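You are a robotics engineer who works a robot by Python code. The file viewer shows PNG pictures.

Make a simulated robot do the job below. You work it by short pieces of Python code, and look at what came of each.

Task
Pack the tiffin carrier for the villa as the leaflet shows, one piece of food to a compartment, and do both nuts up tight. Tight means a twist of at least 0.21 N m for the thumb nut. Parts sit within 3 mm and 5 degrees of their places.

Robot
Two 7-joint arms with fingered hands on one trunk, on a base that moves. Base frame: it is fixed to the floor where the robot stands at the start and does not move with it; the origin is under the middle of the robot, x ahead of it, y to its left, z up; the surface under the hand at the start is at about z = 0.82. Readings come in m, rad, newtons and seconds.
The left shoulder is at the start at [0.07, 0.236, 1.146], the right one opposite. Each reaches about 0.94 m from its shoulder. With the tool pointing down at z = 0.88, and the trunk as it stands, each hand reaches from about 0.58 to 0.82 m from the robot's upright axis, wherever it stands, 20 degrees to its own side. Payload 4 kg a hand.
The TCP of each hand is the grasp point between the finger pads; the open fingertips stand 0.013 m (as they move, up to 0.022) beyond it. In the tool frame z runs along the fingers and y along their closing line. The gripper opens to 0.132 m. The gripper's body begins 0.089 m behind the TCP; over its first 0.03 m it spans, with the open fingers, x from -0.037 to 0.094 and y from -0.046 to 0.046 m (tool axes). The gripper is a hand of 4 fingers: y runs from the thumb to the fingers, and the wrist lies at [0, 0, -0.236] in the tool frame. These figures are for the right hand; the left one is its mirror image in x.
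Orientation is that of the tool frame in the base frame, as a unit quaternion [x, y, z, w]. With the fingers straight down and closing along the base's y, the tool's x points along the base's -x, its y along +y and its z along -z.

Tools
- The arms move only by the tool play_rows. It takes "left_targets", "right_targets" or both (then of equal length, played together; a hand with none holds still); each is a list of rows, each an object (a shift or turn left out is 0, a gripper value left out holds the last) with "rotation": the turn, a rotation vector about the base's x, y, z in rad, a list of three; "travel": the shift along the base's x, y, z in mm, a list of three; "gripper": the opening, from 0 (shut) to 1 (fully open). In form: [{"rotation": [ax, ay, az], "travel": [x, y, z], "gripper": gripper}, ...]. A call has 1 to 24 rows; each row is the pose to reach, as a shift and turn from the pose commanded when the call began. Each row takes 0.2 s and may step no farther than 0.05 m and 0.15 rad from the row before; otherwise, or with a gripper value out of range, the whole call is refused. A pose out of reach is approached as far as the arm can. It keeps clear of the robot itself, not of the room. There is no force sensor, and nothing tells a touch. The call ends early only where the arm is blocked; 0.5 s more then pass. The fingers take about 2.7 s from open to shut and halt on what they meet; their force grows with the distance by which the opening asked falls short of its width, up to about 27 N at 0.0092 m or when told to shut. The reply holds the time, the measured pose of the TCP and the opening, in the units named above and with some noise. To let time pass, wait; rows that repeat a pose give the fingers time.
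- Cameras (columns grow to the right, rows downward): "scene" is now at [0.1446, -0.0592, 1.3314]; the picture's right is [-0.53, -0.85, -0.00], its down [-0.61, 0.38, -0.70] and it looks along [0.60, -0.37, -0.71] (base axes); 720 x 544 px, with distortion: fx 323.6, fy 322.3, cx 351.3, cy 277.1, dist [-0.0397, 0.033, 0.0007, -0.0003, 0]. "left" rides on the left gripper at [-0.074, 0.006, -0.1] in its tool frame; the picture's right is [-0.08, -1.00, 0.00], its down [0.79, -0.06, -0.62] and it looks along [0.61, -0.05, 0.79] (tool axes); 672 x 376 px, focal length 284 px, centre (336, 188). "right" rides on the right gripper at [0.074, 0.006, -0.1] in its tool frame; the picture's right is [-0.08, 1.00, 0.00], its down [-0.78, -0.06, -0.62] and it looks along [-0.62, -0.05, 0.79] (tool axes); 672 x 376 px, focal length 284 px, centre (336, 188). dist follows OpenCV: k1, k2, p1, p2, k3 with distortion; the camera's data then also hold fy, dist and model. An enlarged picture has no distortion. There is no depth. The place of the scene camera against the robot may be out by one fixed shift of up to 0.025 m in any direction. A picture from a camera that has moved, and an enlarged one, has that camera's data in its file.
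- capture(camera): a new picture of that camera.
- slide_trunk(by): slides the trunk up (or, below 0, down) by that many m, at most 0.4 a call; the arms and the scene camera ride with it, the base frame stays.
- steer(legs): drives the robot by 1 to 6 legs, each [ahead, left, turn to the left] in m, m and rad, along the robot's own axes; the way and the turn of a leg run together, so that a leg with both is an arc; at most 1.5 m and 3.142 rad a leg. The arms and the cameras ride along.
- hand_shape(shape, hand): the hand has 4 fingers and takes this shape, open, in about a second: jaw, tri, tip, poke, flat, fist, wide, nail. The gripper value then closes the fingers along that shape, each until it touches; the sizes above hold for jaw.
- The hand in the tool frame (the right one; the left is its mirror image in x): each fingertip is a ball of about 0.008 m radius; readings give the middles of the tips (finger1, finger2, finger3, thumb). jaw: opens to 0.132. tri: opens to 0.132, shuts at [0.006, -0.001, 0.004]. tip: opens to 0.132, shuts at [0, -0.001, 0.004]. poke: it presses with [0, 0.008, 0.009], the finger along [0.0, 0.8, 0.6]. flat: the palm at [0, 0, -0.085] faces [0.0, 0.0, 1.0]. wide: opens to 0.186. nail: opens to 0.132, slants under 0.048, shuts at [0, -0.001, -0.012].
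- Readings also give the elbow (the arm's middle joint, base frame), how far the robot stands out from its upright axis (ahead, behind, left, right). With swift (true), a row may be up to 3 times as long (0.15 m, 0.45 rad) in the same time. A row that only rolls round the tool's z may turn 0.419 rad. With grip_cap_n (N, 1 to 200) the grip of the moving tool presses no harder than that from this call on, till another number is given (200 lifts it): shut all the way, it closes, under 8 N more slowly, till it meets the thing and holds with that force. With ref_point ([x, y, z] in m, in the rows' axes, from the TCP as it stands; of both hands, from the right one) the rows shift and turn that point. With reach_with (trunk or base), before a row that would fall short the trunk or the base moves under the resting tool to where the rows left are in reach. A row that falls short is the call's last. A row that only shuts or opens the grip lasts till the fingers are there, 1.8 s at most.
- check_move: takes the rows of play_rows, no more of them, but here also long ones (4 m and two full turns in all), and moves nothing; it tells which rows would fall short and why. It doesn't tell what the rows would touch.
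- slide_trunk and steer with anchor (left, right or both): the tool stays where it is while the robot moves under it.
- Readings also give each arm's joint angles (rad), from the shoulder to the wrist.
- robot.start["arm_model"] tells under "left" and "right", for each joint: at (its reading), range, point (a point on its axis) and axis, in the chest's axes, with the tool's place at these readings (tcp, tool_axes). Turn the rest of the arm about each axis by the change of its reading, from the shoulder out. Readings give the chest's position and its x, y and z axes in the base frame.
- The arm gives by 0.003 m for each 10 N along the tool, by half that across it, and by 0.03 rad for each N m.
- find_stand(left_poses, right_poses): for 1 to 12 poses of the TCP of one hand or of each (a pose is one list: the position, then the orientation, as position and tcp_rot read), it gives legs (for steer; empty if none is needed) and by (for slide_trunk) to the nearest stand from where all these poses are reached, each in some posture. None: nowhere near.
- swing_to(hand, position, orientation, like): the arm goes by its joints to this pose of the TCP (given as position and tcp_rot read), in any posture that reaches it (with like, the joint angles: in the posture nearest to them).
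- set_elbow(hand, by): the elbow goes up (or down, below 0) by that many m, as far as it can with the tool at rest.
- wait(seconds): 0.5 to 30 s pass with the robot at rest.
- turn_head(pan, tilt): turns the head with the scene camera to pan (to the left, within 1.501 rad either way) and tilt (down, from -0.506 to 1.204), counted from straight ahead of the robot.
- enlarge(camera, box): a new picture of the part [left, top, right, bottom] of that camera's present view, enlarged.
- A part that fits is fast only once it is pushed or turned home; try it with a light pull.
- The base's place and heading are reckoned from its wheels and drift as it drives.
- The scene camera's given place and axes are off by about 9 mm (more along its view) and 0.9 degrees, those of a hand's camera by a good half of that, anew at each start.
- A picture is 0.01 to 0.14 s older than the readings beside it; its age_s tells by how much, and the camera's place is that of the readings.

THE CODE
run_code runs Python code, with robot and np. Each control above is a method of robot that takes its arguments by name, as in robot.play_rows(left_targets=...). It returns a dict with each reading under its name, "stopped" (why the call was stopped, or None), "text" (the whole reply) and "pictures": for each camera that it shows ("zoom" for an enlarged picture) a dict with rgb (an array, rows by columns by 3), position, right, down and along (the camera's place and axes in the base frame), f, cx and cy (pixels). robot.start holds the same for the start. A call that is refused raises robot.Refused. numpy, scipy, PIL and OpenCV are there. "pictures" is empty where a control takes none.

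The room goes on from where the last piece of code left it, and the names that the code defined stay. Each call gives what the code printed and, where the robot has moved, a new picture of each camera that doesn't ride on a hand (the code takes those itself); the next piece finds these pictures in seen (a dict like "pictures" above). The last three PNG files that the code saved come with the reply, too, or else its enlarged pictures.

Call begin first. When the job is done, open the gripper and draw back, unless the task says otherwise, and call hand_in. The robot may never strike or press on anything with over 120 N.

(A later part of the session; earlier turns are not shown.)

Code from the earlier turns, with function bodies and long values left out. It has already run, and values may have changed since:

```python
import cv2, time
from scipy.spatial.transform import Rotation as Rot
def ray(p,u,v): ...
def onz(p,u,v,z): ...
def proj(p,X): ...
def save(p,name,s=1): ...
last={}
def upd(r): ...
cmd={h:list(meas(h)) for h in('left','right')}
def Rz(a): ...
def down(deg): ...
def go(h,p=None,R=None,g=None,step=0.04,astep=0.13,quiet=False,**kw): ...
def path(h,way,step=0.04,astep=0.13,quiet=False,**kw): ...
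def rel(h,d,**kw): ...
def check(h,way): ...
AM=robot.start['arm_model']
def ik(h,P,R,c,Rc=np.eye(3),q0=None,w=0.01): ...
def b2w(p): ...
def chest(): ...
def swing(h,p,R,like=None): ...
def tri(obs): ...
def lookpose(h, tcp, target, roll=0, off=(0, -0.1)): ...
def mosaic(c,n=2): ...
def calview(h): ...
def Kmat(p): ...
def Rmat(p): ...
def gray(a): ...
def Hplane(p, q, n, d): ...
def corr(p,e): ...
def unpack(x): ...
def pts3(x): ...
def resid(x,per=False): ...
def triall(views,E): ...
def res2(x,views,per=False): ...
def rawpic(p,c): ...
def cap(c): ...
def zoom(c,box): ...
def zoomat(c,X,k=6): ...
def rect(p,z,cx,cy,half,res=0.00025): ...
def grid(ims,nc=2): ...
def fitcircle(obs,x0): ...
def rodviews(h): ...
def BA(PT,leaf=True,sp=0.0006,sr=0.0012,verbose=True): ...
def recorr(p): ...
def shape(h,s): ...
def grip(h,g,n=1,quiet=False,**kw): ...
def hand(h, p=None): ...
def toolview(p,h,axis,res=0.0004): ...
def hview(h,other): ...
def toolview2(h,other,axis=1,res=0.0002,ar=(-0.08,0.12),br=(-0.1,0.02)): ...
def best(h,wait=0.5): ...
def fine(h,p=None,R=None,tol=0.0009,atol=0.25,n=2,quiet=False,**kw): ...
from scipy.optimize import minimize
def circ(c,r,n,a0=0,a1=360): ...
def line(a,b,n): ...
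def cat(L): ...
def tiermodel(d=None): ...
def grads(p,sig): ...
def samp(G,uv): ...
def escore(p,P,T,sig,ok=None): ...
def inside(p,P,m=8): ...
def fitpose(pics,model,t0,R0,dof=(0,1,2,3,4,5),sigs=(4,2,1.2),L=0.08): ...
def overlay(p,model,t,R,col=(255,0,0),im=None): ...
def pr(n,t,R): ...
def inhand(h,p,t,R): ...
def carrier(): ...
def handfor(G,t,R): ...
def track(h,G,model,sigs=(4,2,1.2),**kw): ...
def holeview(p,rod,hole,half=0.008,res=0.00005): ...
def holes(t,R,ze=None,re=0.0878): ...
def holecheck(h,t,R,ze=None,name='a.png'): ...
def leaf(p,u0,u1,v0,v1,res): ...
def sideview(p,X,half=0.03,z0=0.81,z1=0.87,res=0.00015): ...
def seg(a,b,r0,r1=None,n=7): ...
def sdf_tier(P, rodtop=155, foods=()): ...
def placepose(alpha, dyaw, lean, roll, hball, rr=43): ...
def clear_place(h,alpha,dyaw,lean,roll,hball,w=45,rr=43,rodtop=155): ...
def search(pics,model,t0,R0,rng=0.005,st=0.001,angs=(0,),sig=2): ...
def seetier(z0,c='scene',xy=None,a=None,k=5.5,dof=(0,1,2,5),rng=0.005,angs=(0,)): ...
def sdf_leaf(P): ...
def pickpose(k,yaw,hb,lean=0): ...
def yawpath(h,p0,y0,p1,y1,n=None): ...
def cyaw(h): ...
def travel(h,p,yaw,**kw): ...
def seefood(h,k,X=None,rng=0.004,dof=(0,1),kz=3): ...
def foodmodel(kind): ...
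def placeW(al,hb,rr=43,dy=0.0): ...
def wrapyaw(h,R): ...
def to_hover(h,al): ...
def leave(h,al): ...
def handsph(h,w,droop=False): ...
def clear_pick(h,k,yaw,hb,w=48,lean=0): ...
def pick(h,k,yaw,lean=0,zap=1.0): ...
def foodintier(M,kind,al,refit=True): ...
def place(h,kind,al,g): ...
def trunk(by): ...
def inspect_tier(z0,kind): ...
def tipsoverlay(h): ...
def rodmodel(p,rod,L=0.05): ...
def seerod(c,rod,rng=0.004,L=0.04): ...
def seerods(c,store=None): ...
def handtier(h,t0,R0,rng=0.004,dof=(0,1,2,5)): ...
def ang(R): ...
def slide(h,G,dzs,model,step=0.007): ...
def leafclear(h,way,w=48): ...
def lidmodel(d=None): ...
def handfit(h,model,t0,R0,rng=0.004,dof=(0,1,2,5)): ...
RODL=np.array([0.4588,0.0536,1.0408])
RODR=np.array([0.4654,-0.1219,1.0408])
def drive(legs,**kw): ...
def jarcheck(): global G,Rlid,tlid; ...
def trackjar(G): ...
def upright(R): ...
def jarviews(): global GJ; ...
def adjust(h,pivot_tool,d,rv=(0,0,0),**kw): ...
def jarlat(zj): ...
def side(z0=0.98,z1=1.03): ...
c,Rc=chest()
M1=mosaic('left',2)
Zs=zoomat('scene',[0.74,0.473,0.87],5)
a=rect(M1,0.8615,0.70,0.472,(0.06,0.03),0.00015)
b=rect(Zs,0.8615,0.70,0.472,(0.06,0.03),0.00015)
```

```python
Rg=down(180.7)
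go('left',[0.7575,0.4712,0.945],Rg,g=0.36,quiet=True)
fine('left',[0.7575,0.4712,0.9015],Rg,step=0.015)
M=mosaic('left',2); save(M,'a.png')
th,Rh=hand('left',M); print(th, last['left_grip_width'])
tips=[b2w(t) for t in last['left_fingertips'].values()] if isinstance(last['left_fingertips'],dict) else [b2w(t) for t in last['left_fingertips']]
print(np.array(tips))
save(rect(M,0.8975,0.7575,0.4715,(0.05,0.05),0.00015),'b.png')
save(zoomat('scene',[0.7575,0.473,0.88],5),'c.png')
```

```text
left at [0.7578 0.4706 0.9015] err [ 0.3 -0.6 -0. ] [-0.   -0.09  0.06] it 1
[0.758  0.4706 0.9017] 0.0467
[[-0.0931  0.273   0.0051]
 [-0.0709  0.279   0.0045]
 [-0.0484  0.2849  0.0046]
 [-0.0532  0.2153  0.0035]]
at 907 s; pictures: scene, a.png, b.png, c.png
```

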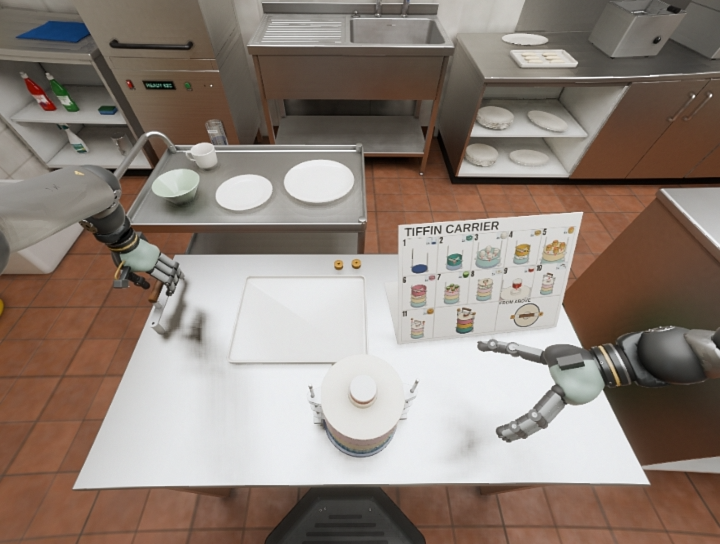

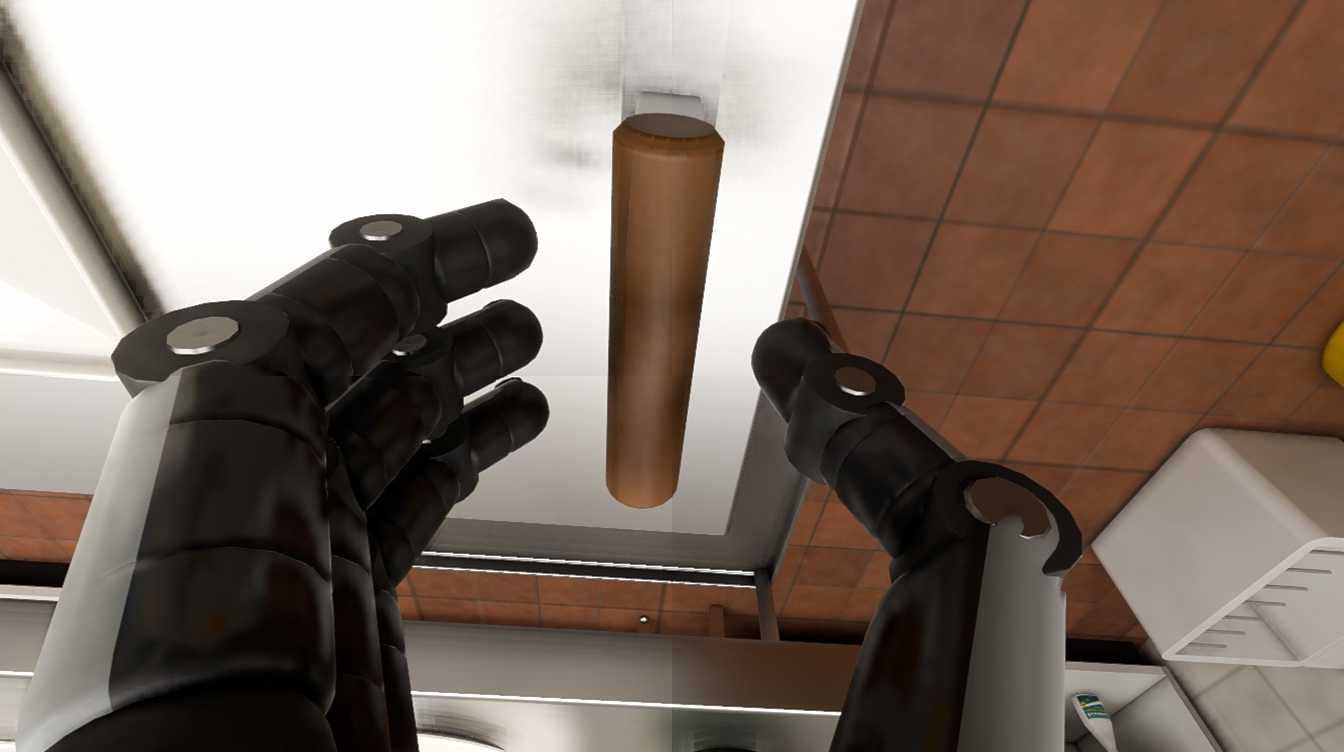

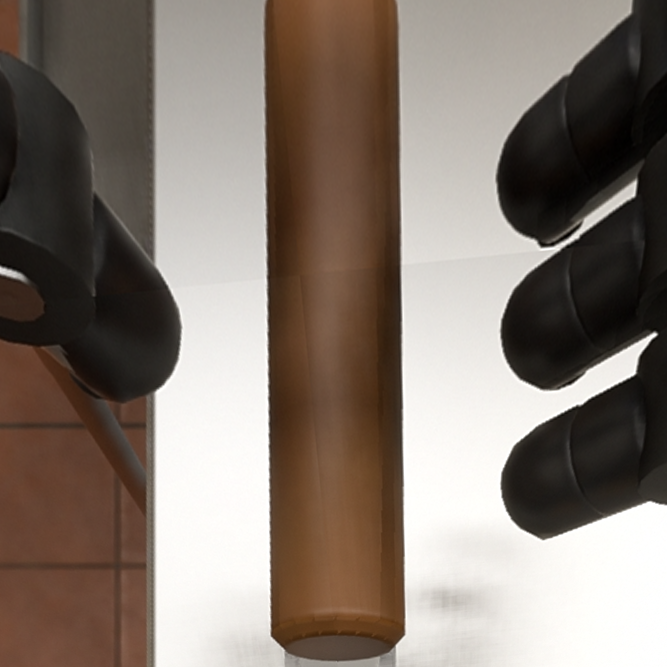

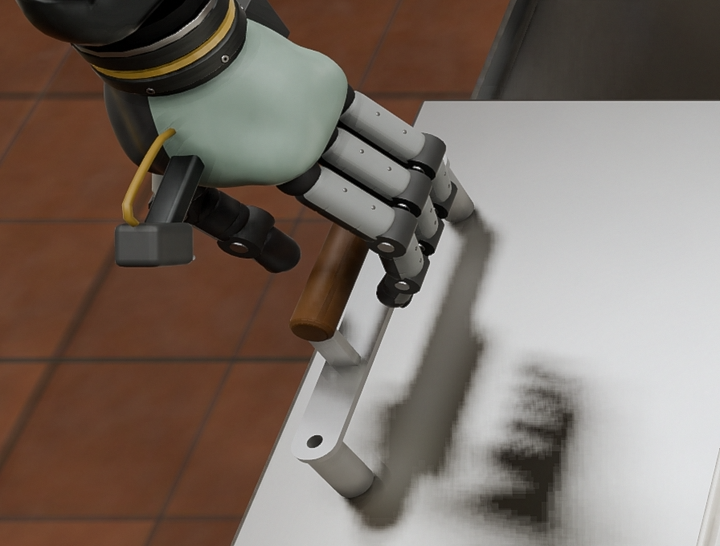

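```python
fine('left',[0.7578,0.4716,0.9015],Rg)
grip('left',0.2,1,grip_cap_n=6); grip('left',0.0,2,grip_cap_n=6); upd(robot.wait(seconds=0.5))
a=cap('left'); b=zoomat('scene',[0.7575,0.473,0.88],5)
grip('left',0.0,2,grip_cap_n=14); upd(robot.wait(seconds=0.5))
Mg=mosaic('left',2); save(Mg,'a.png'); c=zoomat('scene',[0.7575,0.473,0.88],5); save(grid([b,c]),'b.png')
print(best('left',0)[0])
```

```text
left at [0.7584 0.4724 0.9019] err [0.6 0.8 0.4] [ 0.01 -0.15 -0.44] it 2
left g 0.2 w 0.0258 [[-0.0231, 0.02, 0.0052], [0.0008, 0.0205, 0.0045], [0.0234, 0.02, 0.0055], [0.0001, -0.0201, 0.0027]]
left g 0.0 w 0.0153 [[-0.0225, 0.0168, 0.0051], [0.0001, 0.0173, 0.0048], [0.0232, 0.0156, 0.0051], [0.0003, -0.0167, 0.0037]]
left g 0.0 w 0.0154 [[-0.0238, 0.0162, 0.0048], [0.0003, 0.0158, 0.0047], [0.0232, 0.0156, 0.0051], [0.0003, -0.0167, 0.0037]]
[0.7584 0.4725 0.9017]
at 914 s; pictures: scene, a.png, b.png
```

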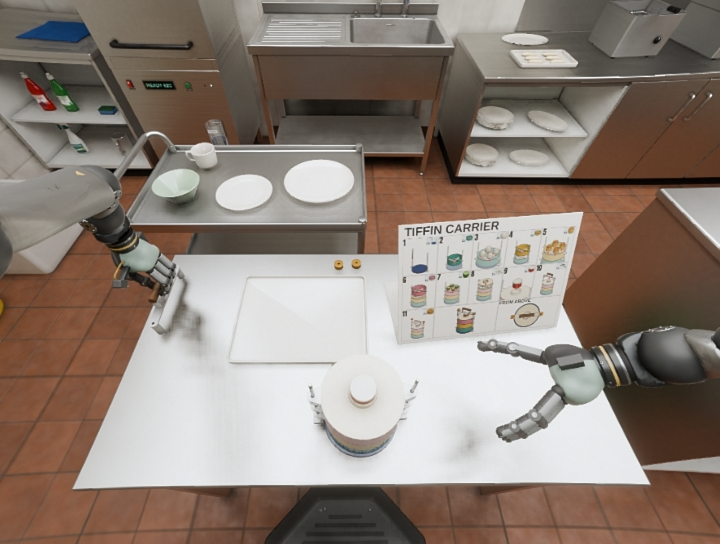

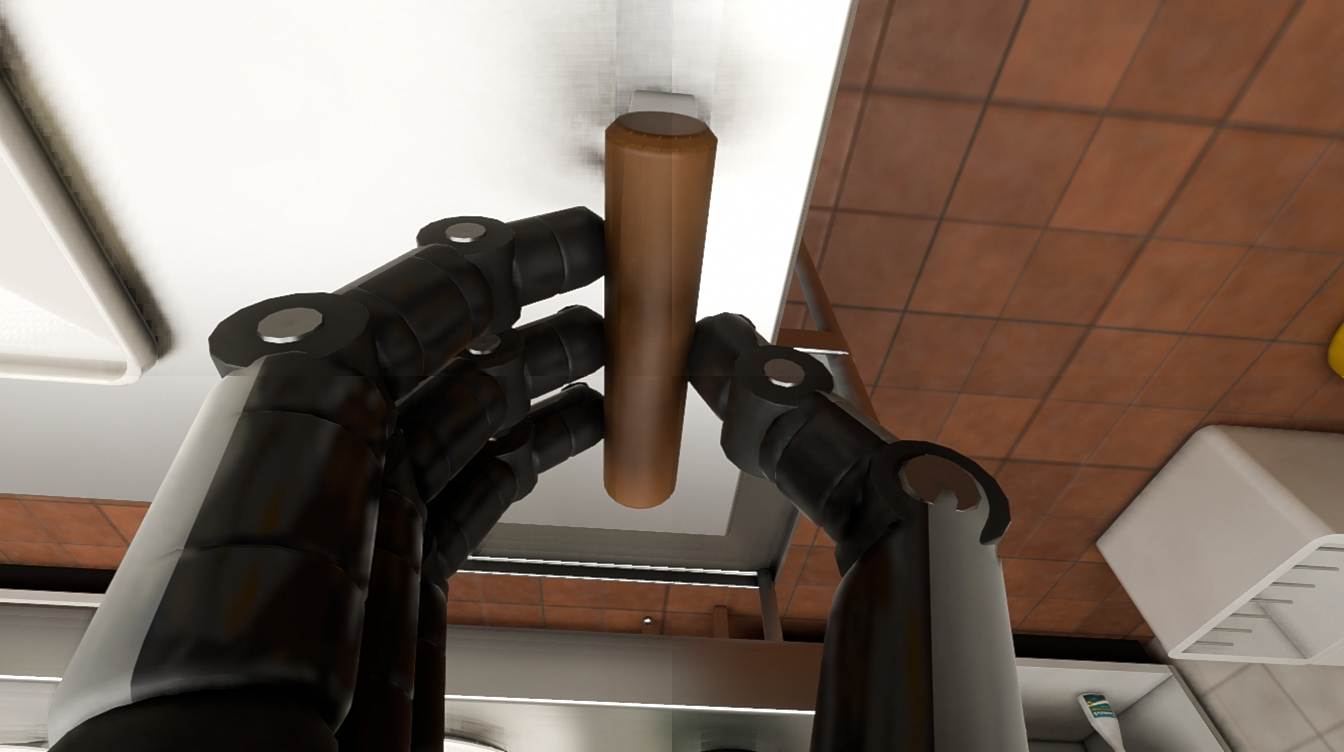

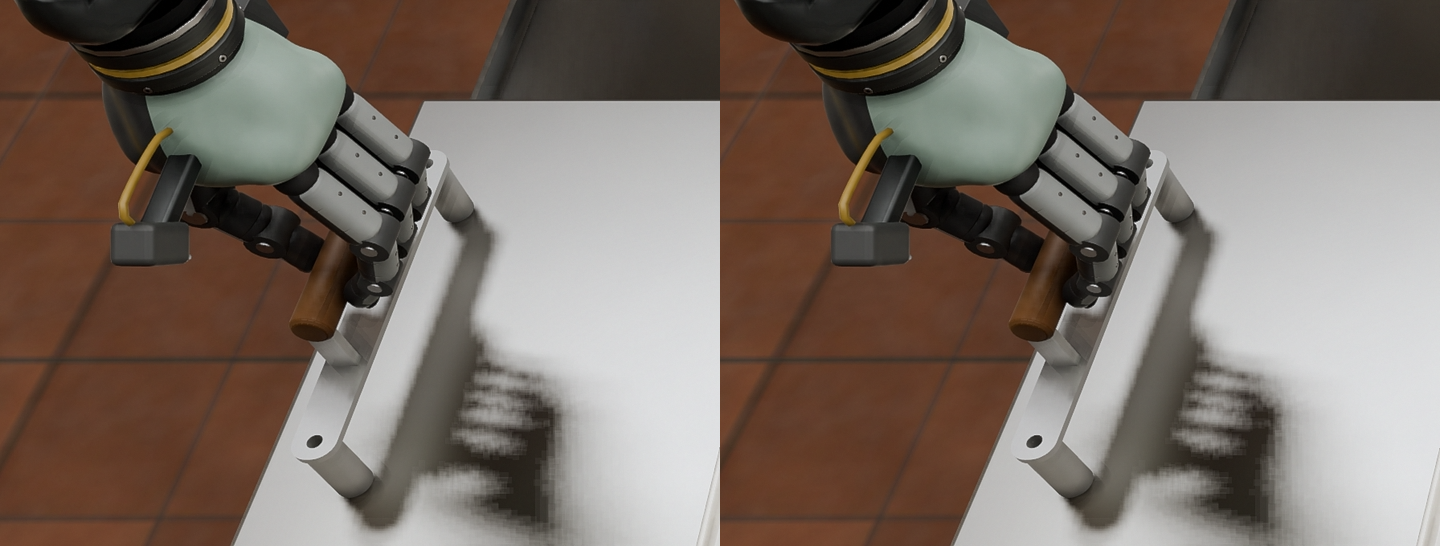

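```python
def hmodel():
    L=[]
    for s in(-1,1):
        c=np.array([s*0.088,0,0]); L.append(circ(c,0.0037,24)); L.append(circ(c,0.011,20,-90 if s>0 else 90,90 if s>0 else 270))
        L.append(line([-0.088,s*0.011,0],[0.088,s*0.011,0],60))
    return cat(L)
HM=hmodel()
th,Rh=best('left'); tH=np.array([0.7574,0.4716,0.8615]); RH=Rz(np.radians(0.7))
GH=(Rh.inv().apply(tH-th),Rh.inv()*RH); print(GH[0])
rel('left',[0,0,0.012],step=0.004,quiet=True); rel('left',[0,0,0.04],step=0.015,quiet=True); upd(robot.wait(seconds=0.5))
M=mosaic('left',2); save(grid([Mg['rgb'][:560,400:900],M['rgb'][:560,400:900]]),'a.png')
save(zoomat('scene',[0.7575,0.473,0.92],5),'b.png'); print(last['left_grip_width'])
```

```text
[-0.0011  0.0009  0.0402]
0.0154
at 917 s; pictures: scene, a.png, b.png
```

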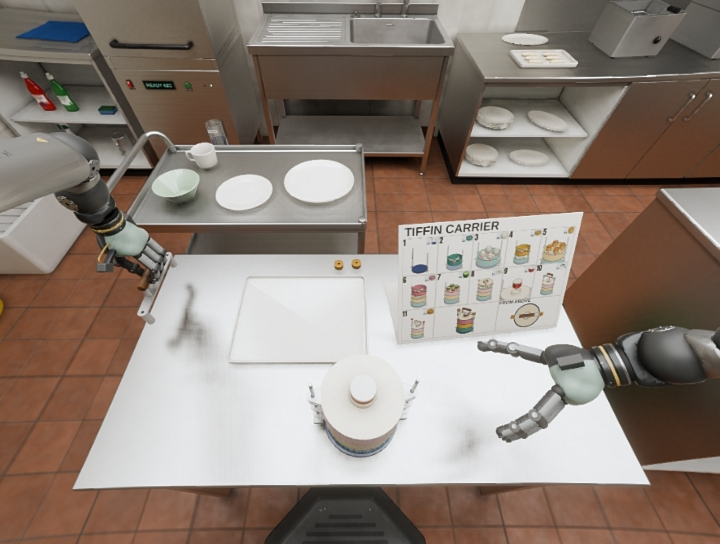

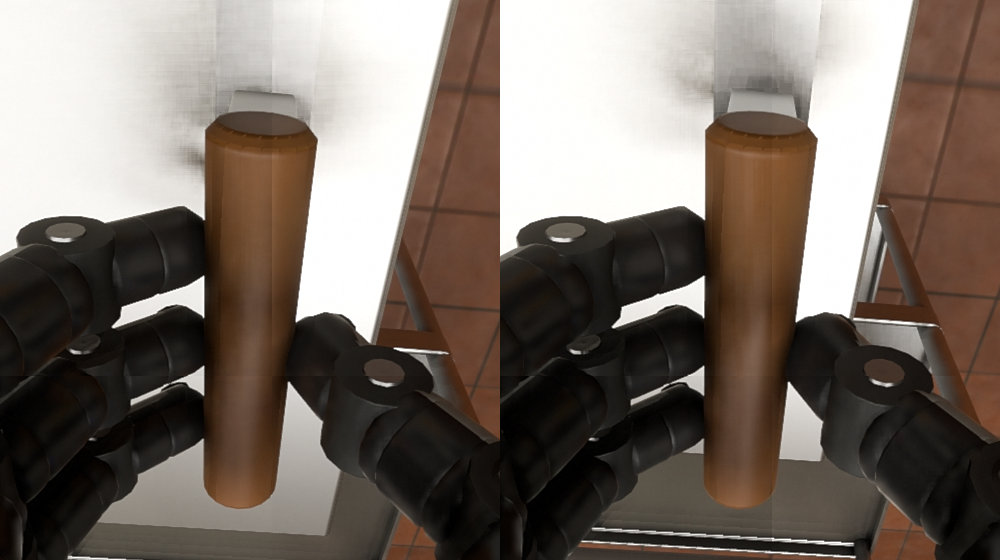

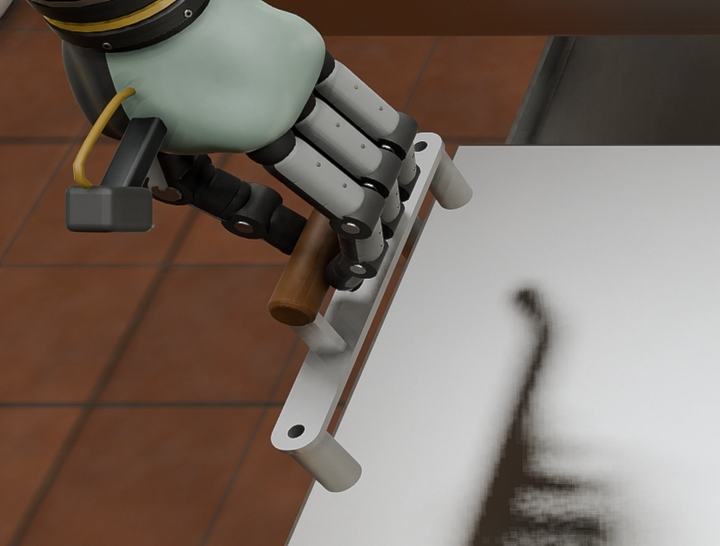

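```python
rel('right',[-0.022,0,0.015],quiet=True); upd(robot.wait(seconds=0.5))
sa=seerods('scene'); ra=seerods('right')
print('tri L',tri([sa[0][1],ra[0][1]]),'R',tri([sa[1][1],ra[1][1]]))
way=[([0.72,0.45,1.08],down(178)),([0.60,0.25,1.16],down(135)),([0.462,-0.034,1.155],down(92.2))]
print(check('left',way))
ZR=zoomat('right',(RODL+RODR)/2,5); save(grid([sideview(ZR,RODR,0.03,1.0,1.06,0.0001),sideview(ZR,RODL,0.03,1.0,1.06,0.0001)]),'a.png')
```

```text
scene rodL [ 456.3   54.2 1040.8] rodR [ 463.7 -121.2 1040.8] dist 175.6 ang 92.43
right rodL [ 457.9   61.1 1040.8] rodR [ 466.2 -110.7 1040.8] dist 171.9 ang 92.75
tri L (array([0.457 , 0.0543, 1.0405]), array([0.5292, 0.5292])) R (array([ 0.4643, -0.1214,  1.0402]), array([0.3558, 0.3558]))
every row is in reach
left fingertips at the last pose, as now bent (base frame): [[0.419, -0.384, 1.15], [0.413, -0.407, 1.15], [0.408, -0.429, 1.15], [0.446, -0.414, 1.151]]
at 919 s; pictures: scene, a.png
```

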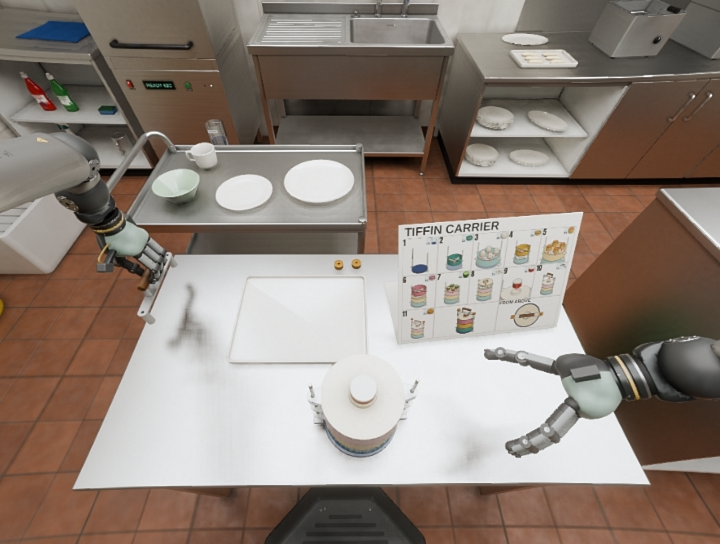

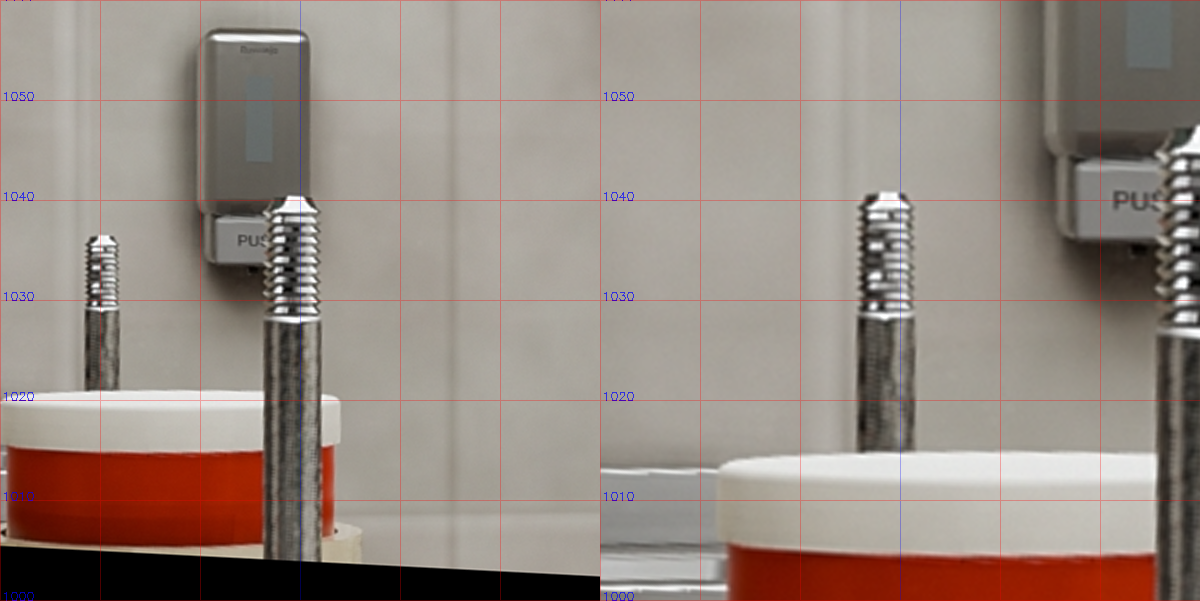

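```python
RL=np.array([0.4572,0.0543,1.0405]); RR=np.array([0.4645,-0.1214,1.0403])
path('left',way,step=0.03,astep=0.1,quiet=True); upd(robot.wait(seconds=0.6))
M=mosaic('left',2); save(grid([Mg['rgb'][:560,400:900],M['rgb'][:560,400:900]]),'c.png')
ZR=zoomat('right',(RL+RR)/2+[0,0,0.045],3); save(grid([sideview(ZR,RR,0.035,1.02,1.17,0.0002),sideview(ZR,RL,0.035,1.02,1.17,0.0002)]),'a.png')
save(zoomat('scene',(RL+RR)/2+[0,0,0.04],4),'b.png',1.5); print(best('left',0)[0],last['left_grip_width'])
```

```text
[ 0.4609 -0.0352  1.1532] 0.015
at 926 s; pictures: scene, c.png, a.png, b.png
```

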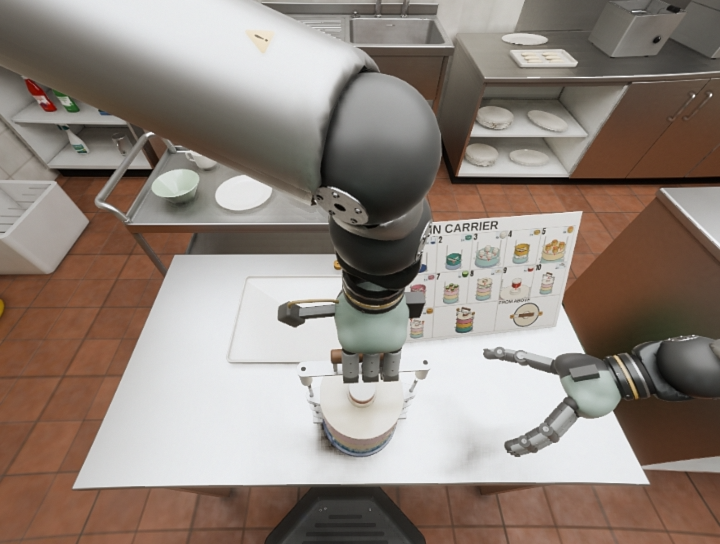

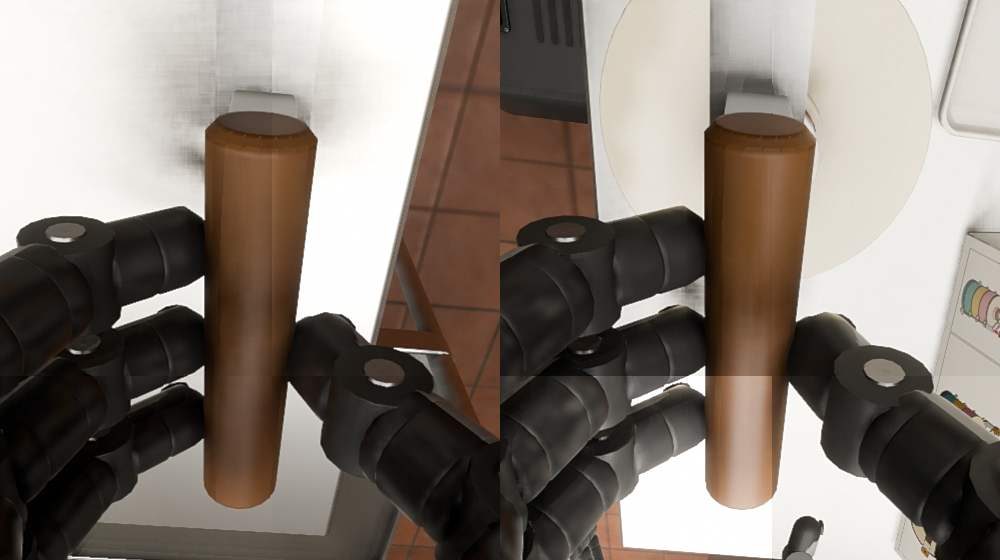

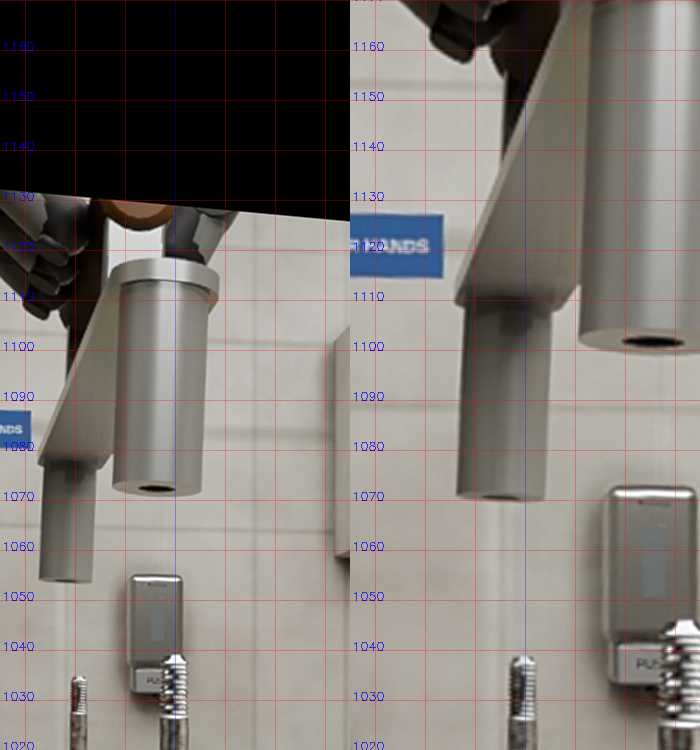

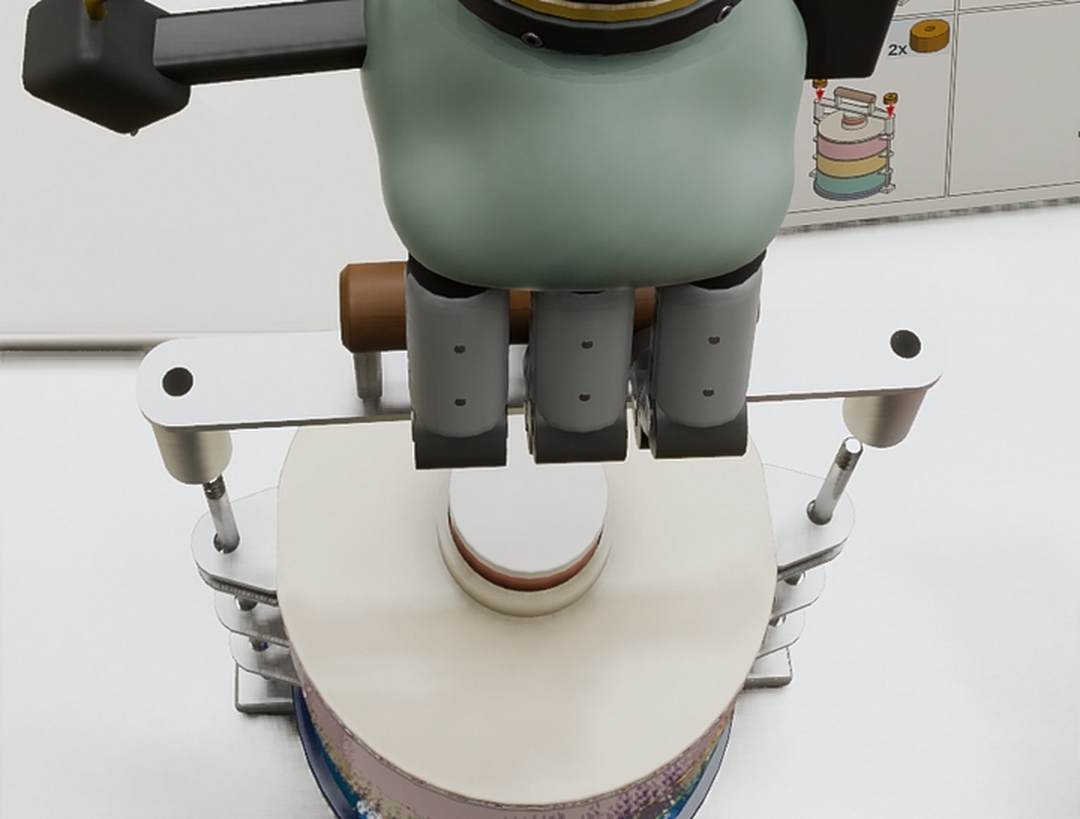

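```python
def relcal(p,obs):
    # shift camera so that rod tips project where they were seen (mean perpendicular residual)
    res=[]
    for (Z,u,v),X in obs:
        o,d=ray(Z,u,v); w=X-o; res.append(w-d*(w@d))
    return np.mean(res,0),res
print(relcal(None,[(sa[0][1],RL),(sa[1][1],RR)]),relcal(None,[(ra[0][1],RL),(ra[1][1],RR)]))
dS=relcal(None,[(sa[0][1],RL),(sa[1][1],RR)])[0]
posS=sa[0][1][0]['position'].copy(); posR=ra[0][1][0]['position'].copy()
def fixcam(p,ref,shift):
    q=dict(p); 
    for k in('right','down','along'): q[k]=ref[k]
    q['position']=ref['position']+shift; return q
refS=sa[0][1][0]; refR=ra[0][1][0]
def legsil(t,R,cam,s,z0=-0.006,z1=-0.041,r=0.009,n=30):
    c=R.inv().apply(cam-t); a=np.array([s*0.088,0,0]); d=c-a; D=np.hypot(d[0],d[1]); th=np.arctan2(d[1],d[0]); ph=np.arccos(r/D)
    return [line(a+[r*np.cos(th+e*ph),r*np.sin(th+e*ph),z0],a+[r*np.cos(th+e*ph),r*np.sin(th+e*ph),z1],n) for e in(-1,1)]
def fitmulti(pm,t0,R0,dof=(0,1,2,3,4,5),sigs=(4,2,1.2),L=0.08):
    dof=list(dof); x=np.zeros(6)
    def pose(x): return t0+x[:3]*1e-3,Rot.from_rotvec(x[3:]*1e-3/L)*R0
    for sig in sigs:
        t,R=pose(x); oks=[inside(p,R.apply(m[0])+t) for p,m in pm]
        def f(y):
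            xx=x.copy(); xx[dof]=y; t,R=pose(xx); M=R.as_matrix()
            return -sum(escore(p,m[0]@M.T+t,m[1]@M.T,sig,ok) for (p,m),ok in zip(pm,oks))
        y0=x[dof]; s=minimize(f,y0,method='Nelder-Mead',options=dict(initial_simplex=np.vstack([y0,y0+np.eye(len(dof))*sig*0.25]),xatol=0.01,fatol=0.01,maxfev=2000))
        x[dof]=s.x
    t,R=pose(x); return t,R,-s.fun
def seehandle(t,R,sigs=(6,3,1.5)):
    hl=t+R.apply([-0.088,0,0]); hr=t+R.apply([0.088,0,0])
    S1=zoomat('scene',hl,6); S2=zoomat('scene',hr,6); Z=zoomat('right',hr+[-0.005,0,-0.03],4)
    S1,S2=[fixcam(s,refS,dS+0) for s in(S1,S2)]; Z=fixcam(Z,refR,np.zeros(3))
    m1=cat([circ([-0.088,0,0],0.00365,40),circ([-0.088,0,0],0.011,20,90,270)]); m2=cat([circ([0.088,0,0],0.00365,40),circ([0.088,0,0],0.011,20,-90,90)])
    mz=cat(legsil(t,R,Z['position'],1)+legsil(t,R,Z['position'],-1)+[circ([0.088,0,0],0.011,30,-70,70),circ([0.088,0,-0.004],0.011,20,-70,70),circ([0.088,0,-0.042],0.009,30),circ([-0.088,0,-0.042],0.009,20,100,260)])
    pm=[(S1,m1),(S2,m2),(Z,mz)]
    t,R,sc=fitmulti(pm,t,R,sigs=sigs)
    return t,R,pm,sc
def hreport(t,R,pm,sc):
    bl=t+R.apply([-0.088,0,-0.042]); br=t+R.apply([0.088,0,-0.042]); z=R.apply([0,0,1]); x=R.apply([1,0,0])
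    print('sc %.0f'%sc,'legL-rod',np.round((bl-RL)*1000,1),'legR-rod',np.round((br-RR)*1000,1),'up',np.round(np.degrees(z[:2]),2),'yaw %.2f'%np.degrees(np.arctan2(-x[1],-x[0])),'top %.1f'%(t[2]*1000))
    ims=[overlay(p,m,t,R) for p,m in pm]
    def crop(im,p,X,w=130):
        u,v=proj(p,X)[0].astype(int); u=np.clip(u,w,im.shape[1]-w); v=np.clip(v,w,im.shape[0]-w); return cv2.resize(im[v-w:v+w,u-w:u+w],None,fx=1.29,fy=1.29,interpolation=cv2.INTER_CUBIC)
    top=grid([crop(ims[0],pm[0][0],bl+[0,0,0.02]),crop(ims[1],pm[1][0],br+[0,0,0.02])])
    save(grid([top,ims[2][::-1,::-1]],1),'a.png',1.3)
    Z=pm[2][0]; save(grid([sideview(Z,RR,0.015,1.02,1.07,0.00007),sideview(Z,RL,0.015,1.02,1.07,0.00007)]),'b.png')
th,Rh=best('left'); t=th+Rh.apply(GH[0]); R=Rh*GH[1]
t=t+[-0.0005,0,0.001]; R=Rot.from_rotvec([0,np.radians(2),0])*R
print([np.round((zoomat(c,RR,6)['position']-ref['position'])*1000,1) for c,ref in(('scene',refS),('right',refR))])
t,R,pm,sc=seehandle(t,R); hreport(t,R,pm,sc)
```

```text
(array([ 0.0006, -0.    ,  0.0002]), [array([0.0007, 0.    , 0.0002]), array([ 0.0005, -0.    ,  0.0002])]) (array([-0.0002,  0.    , -0.0001]), [array([-0.0003,  0.    , -0.0001]), array([-0.0002,  0.    , -0.0001])])
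[array([-1.1, -2.7, -0.5]), array([-0.1, -0.8, -1.1])]
sc 1270 legL-rod [-4.3  1.9 32.8] legR-rod [-3.2  1.8 34.6] up [3.07 0.65] yaw 92.73 top 1116.1
at 926 s; pictures: scene, a.png, b.png
```

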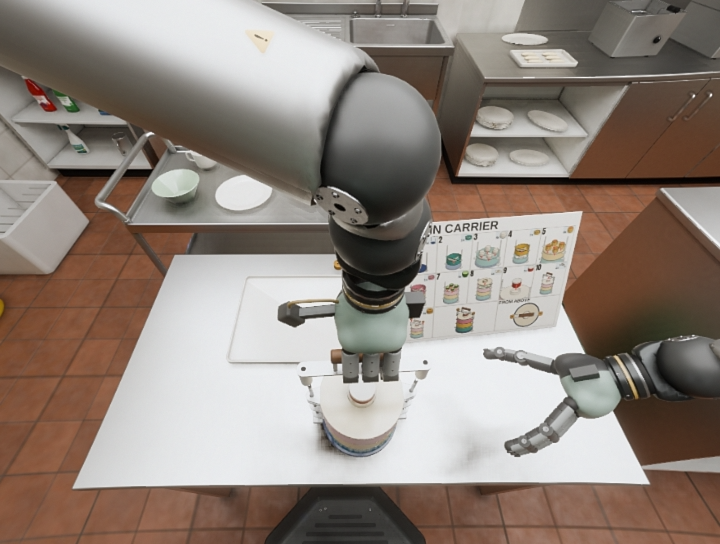

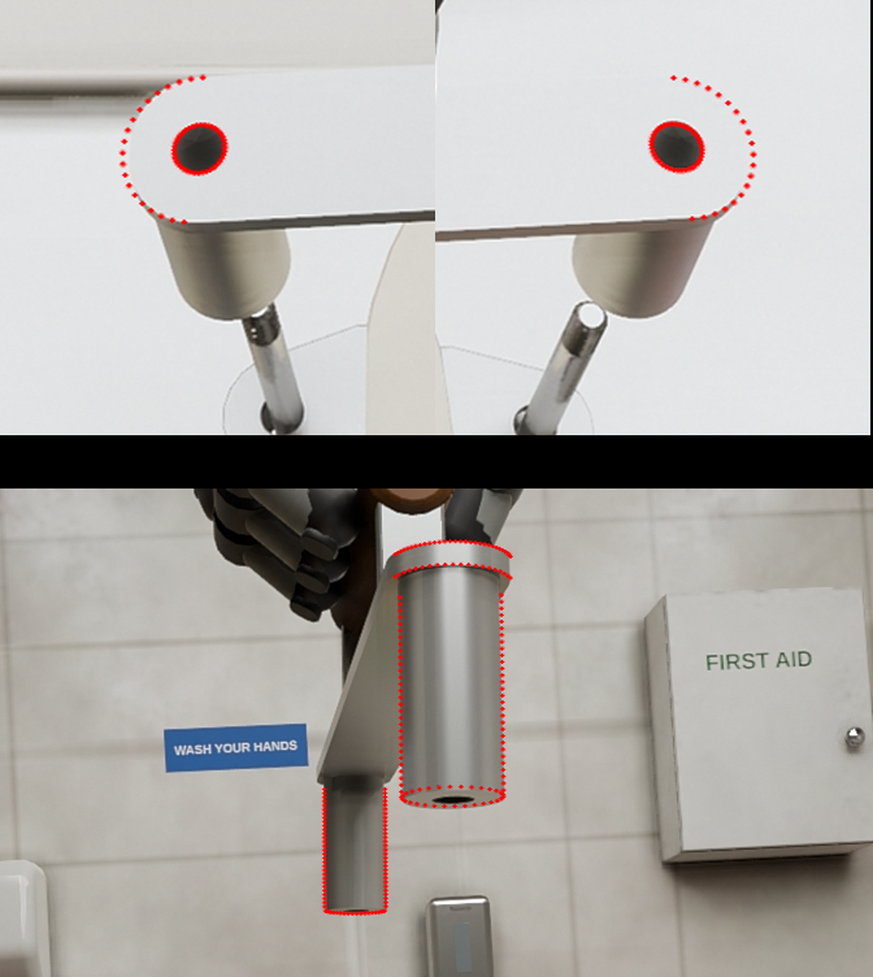

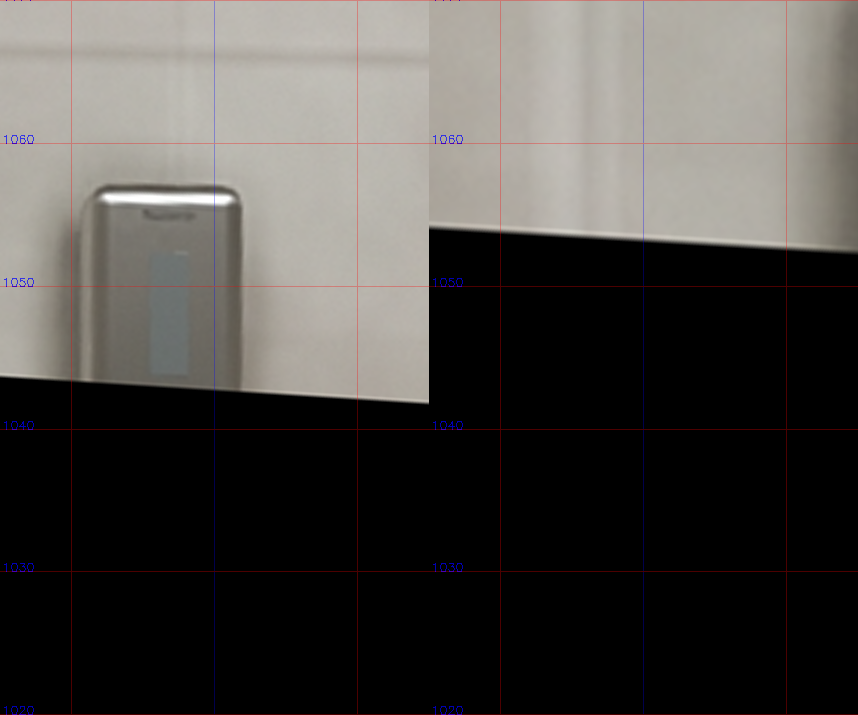

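```python
def rodsil(X,cam,z0,z1,r=0.0029,n=30):
    d=cam-X; D=np.hypot(d[0],d[1]); th=np.arctan2(d[1],d[0]); ph=np.arccos(r/D)
    return [line([X[0]+r*np.cos(th+e*ph),X[1]+r*np.sin(th+e*ph),z0],[X[0]+r*np.cos(th+e*ph),X[1]+r*np.sin(th+e*ph),z1],n) for e in(-1,1)]
def lateral(p,X,z0,z1,r=0.0029,rng=0.004,sig=1.2):
    # lateral offset (to picture-side 'right' as in sideview) of a vertical cylinder near X
    d=X[:2]-p['position'][:2]; d/=np.linalg.norm(d); e=np.array([d[1],-d[0],0])
    P,T=cat(rodsil(X,p['position'],z0,z1,r)); ok=inside(p,P); s=np.arange(-rng,rng,0.00005)
    v=[escore(p,P+a*e,T,sig,ok) for a in s]; return s[int(np.argmax(v))],e,max(v)
def shiftcam(p,d):
    q=dict(p); q['position']=p['position']+d; return q
def seehandle(t,R,sigs=(6,3,1.5),ztop=1.027):
    hl=t+R.apply([-0.088,0,0]); hr=t+R.apply([0.088,0,0])
    S1=zoomat('scene',hl+[0,0,-0.04],6); S2=zoomat('scene',hr+[0,0,-0.04],6); Z=zoomat('right',hr+[-0.005,0,-0.045],3)
    out=[]
    for p,X in((S1,RL),(S2,RR),(Z,RR)):
        a,e,v=lateral(p,X,0.99 if p is not Z else 1.0,ztop); out.append(shiftcam(p,-a*e)); print('  reg %.2f (%.0f)'%(a*1000,v),end='')
    S1,S2,Z=out; print('  far rod %.2f'%(lateral(Z,RL,1.017,1.027)[0]*1000))
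    m1=cat([circ([-0.088,0,0],0.00365,40)]+legsil(t,R,S1['position'],-1,-0.02,-0.041,n=12)); m2=cat([circ([0.088,0,0],0.00365,40)]+legsil(t,R,S2['position'],1,-0.02,-0.041,n=12))
    mz=cat(legsil(t,R,Z['position'],1)+legsil(t,R,Z['position'],-1)+[circ([0.087,0,0],0.011,30,-70,70),circ([0.087,0,-0.004],0.011,20,-70,70),circ([0.088,0,-0.042],0.009,30),circ([-0.088,0,-0.042],0.009,20,100,260)])
    pm=[(S1,m1),(S2,m2),(Z,mz)]
    t,R,sc=fitmulti(pm,t,R,sigs=sigs)
    return t,R,pm,sc
def hreport(t,R,pm,sc):
    bl=t+R.apply([-0.088,0,-0.042]); br=t+R.apply([0.088,0,-0.042]); z=R.apply([0,0,1]); x=R.apply([1,0,0])
    print('sc %.0f'%sc,'legL-rod',np.round((bl-RL)*1000,1),'legR-rod',np.round((br-RR)*1000,1),'up',np.round(np.degrees(z[:2]),2),'yaw %.2f'%np.degrees(np.arctan2(-x[1],-x[0])),'top %.1f'%(t[2]*1000))
    ims=[overlay(p,m,t,R) for p,m in pm]
    save(grid([ims[0][100:450,150:570],ims[1][100:450,150:570],ims[2][::-1,::-1][:,126:546]],3),'a.png',1.2)
    Z=pm[2][0]; save(grid([sideview(Z,RR,0.015,1.02,1.07,0.00009),sideview(Z,RL,0.015,1.02,1.07,0.00009),sideview(pm[0][0],RL,0.015,1.0,1.05,0.00009),sideview(pm[1][0],RR,0.015,1.0,1.05,0.00009)],4),'b.png')
def hfix(t,R,gap,lim=0.04):
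    # move the hand so that the handle is level, on the rod line, with leg bottoms 'gap' above the tips
    d=RR-RL; Rt=Rz(np.arctan2(d[1],d[0])); tt=(RL+RR)/2+[0,0,0.042+gap]
    Q=Rt*R.inv(); p,Rh=cmd['left']; 
    go('left',tt+Q.apply(p-t),Q*Rh,step=0.008,quiet=True); upd(robot.wait(seconds=0.6)); return tt,Rt
t,R,pm,sc=seehandle(t,R); hreport(t,R,pm,sc)
t,R=hfix(t,R,0.008)
t,R,pm,sc=seehandle(t,R); hreport(t,R,pm,sc)
```

```text
reg -0.20 (225)  reg 0.20 (246)  reg -0.25 (84)  far rod -0.30
sc 1348 legL-rod [-4.8 -0.1 30.6] legR-rod [-3.6 -0.2 32.5] up [2.83 0.71] yaw 92.77 top 1113.9
  reg -0.25 (221)  reg 0.20 (246)  reg -0.30 (205)  far rod -0.25
sc 1212 legL-rod [ 0.4 -0.1  8.4] legR-rod [ 0.4 -0.2  8.8] up [-0.27  0.05] yaw 92.39 top 1091.0
at 928 s; pictures: scene, a.png, b.png
```

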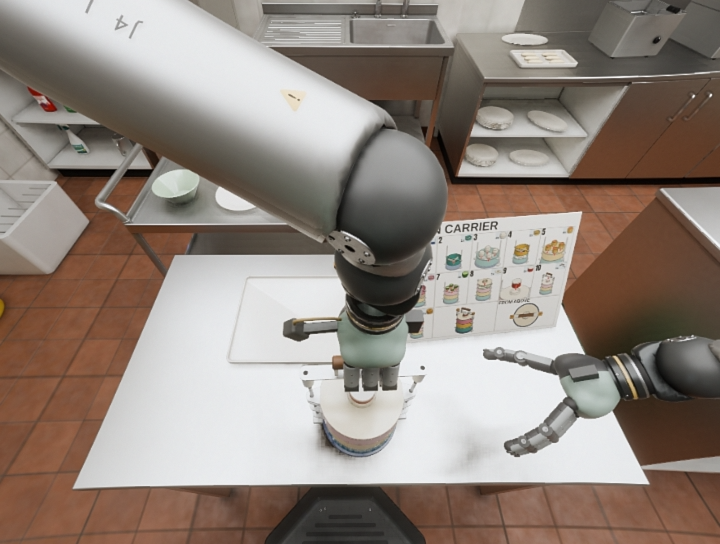

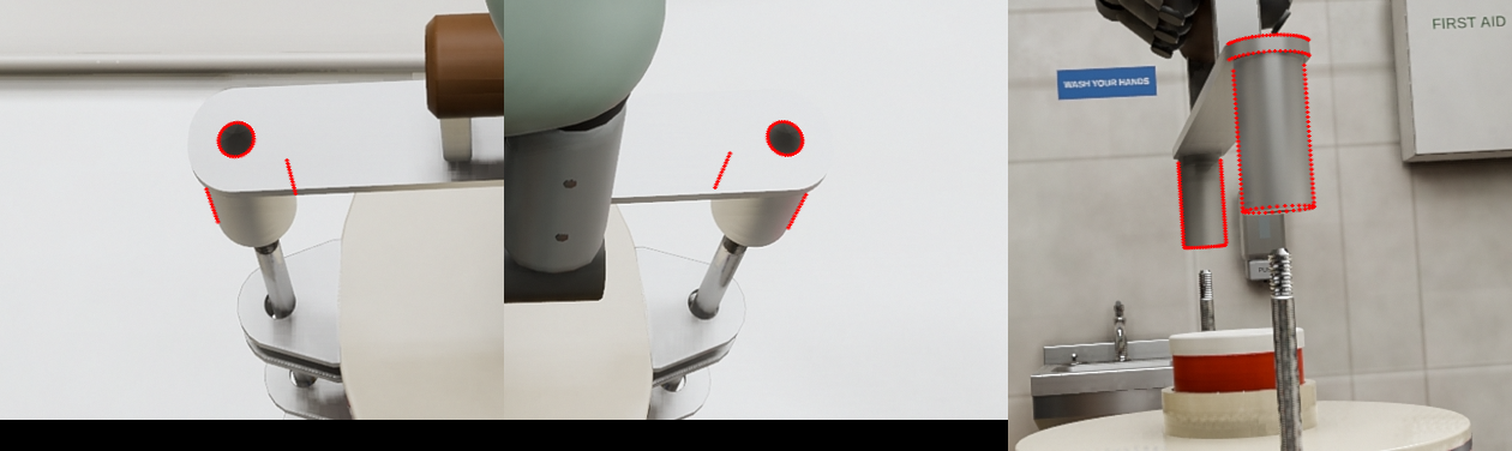

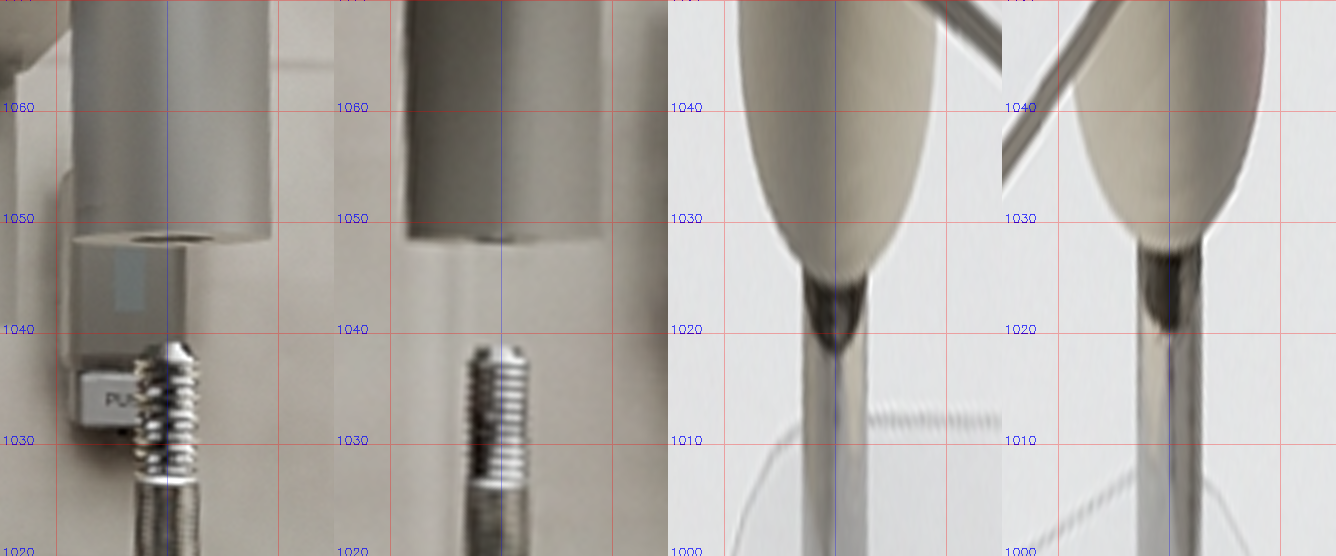

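```python
def hdown(t,R,dz,d=(0,0),step=0.0025):
    rel('left',[d[0],d[1],-dz],step=step,quiet=True); upd(robot.wait(seconds=0.6))
    t,R,pm,sc=seehandle(t+[d[0],d[1],-dz],R,sigs=(3,1.5),ztop=min(1.02,t[2]-dz-0.066)); hreport(t,R,pm,sc); return t,R
t,R=hdown(t,R,0.0075,(-0.0002,0))
```

```text
reg -0.30 (209)  reg 0.15 (233)  reg -0.35 (208)  far rod -0.20
sc 1123 legL-rod [1.3 0.7 1.7] legR-rod [1.3 0.5 2.2] up [-0.42  0.08] yaw 92.36 top 1084.4
at 930 s; pictures: scene, a.png, b.png
```

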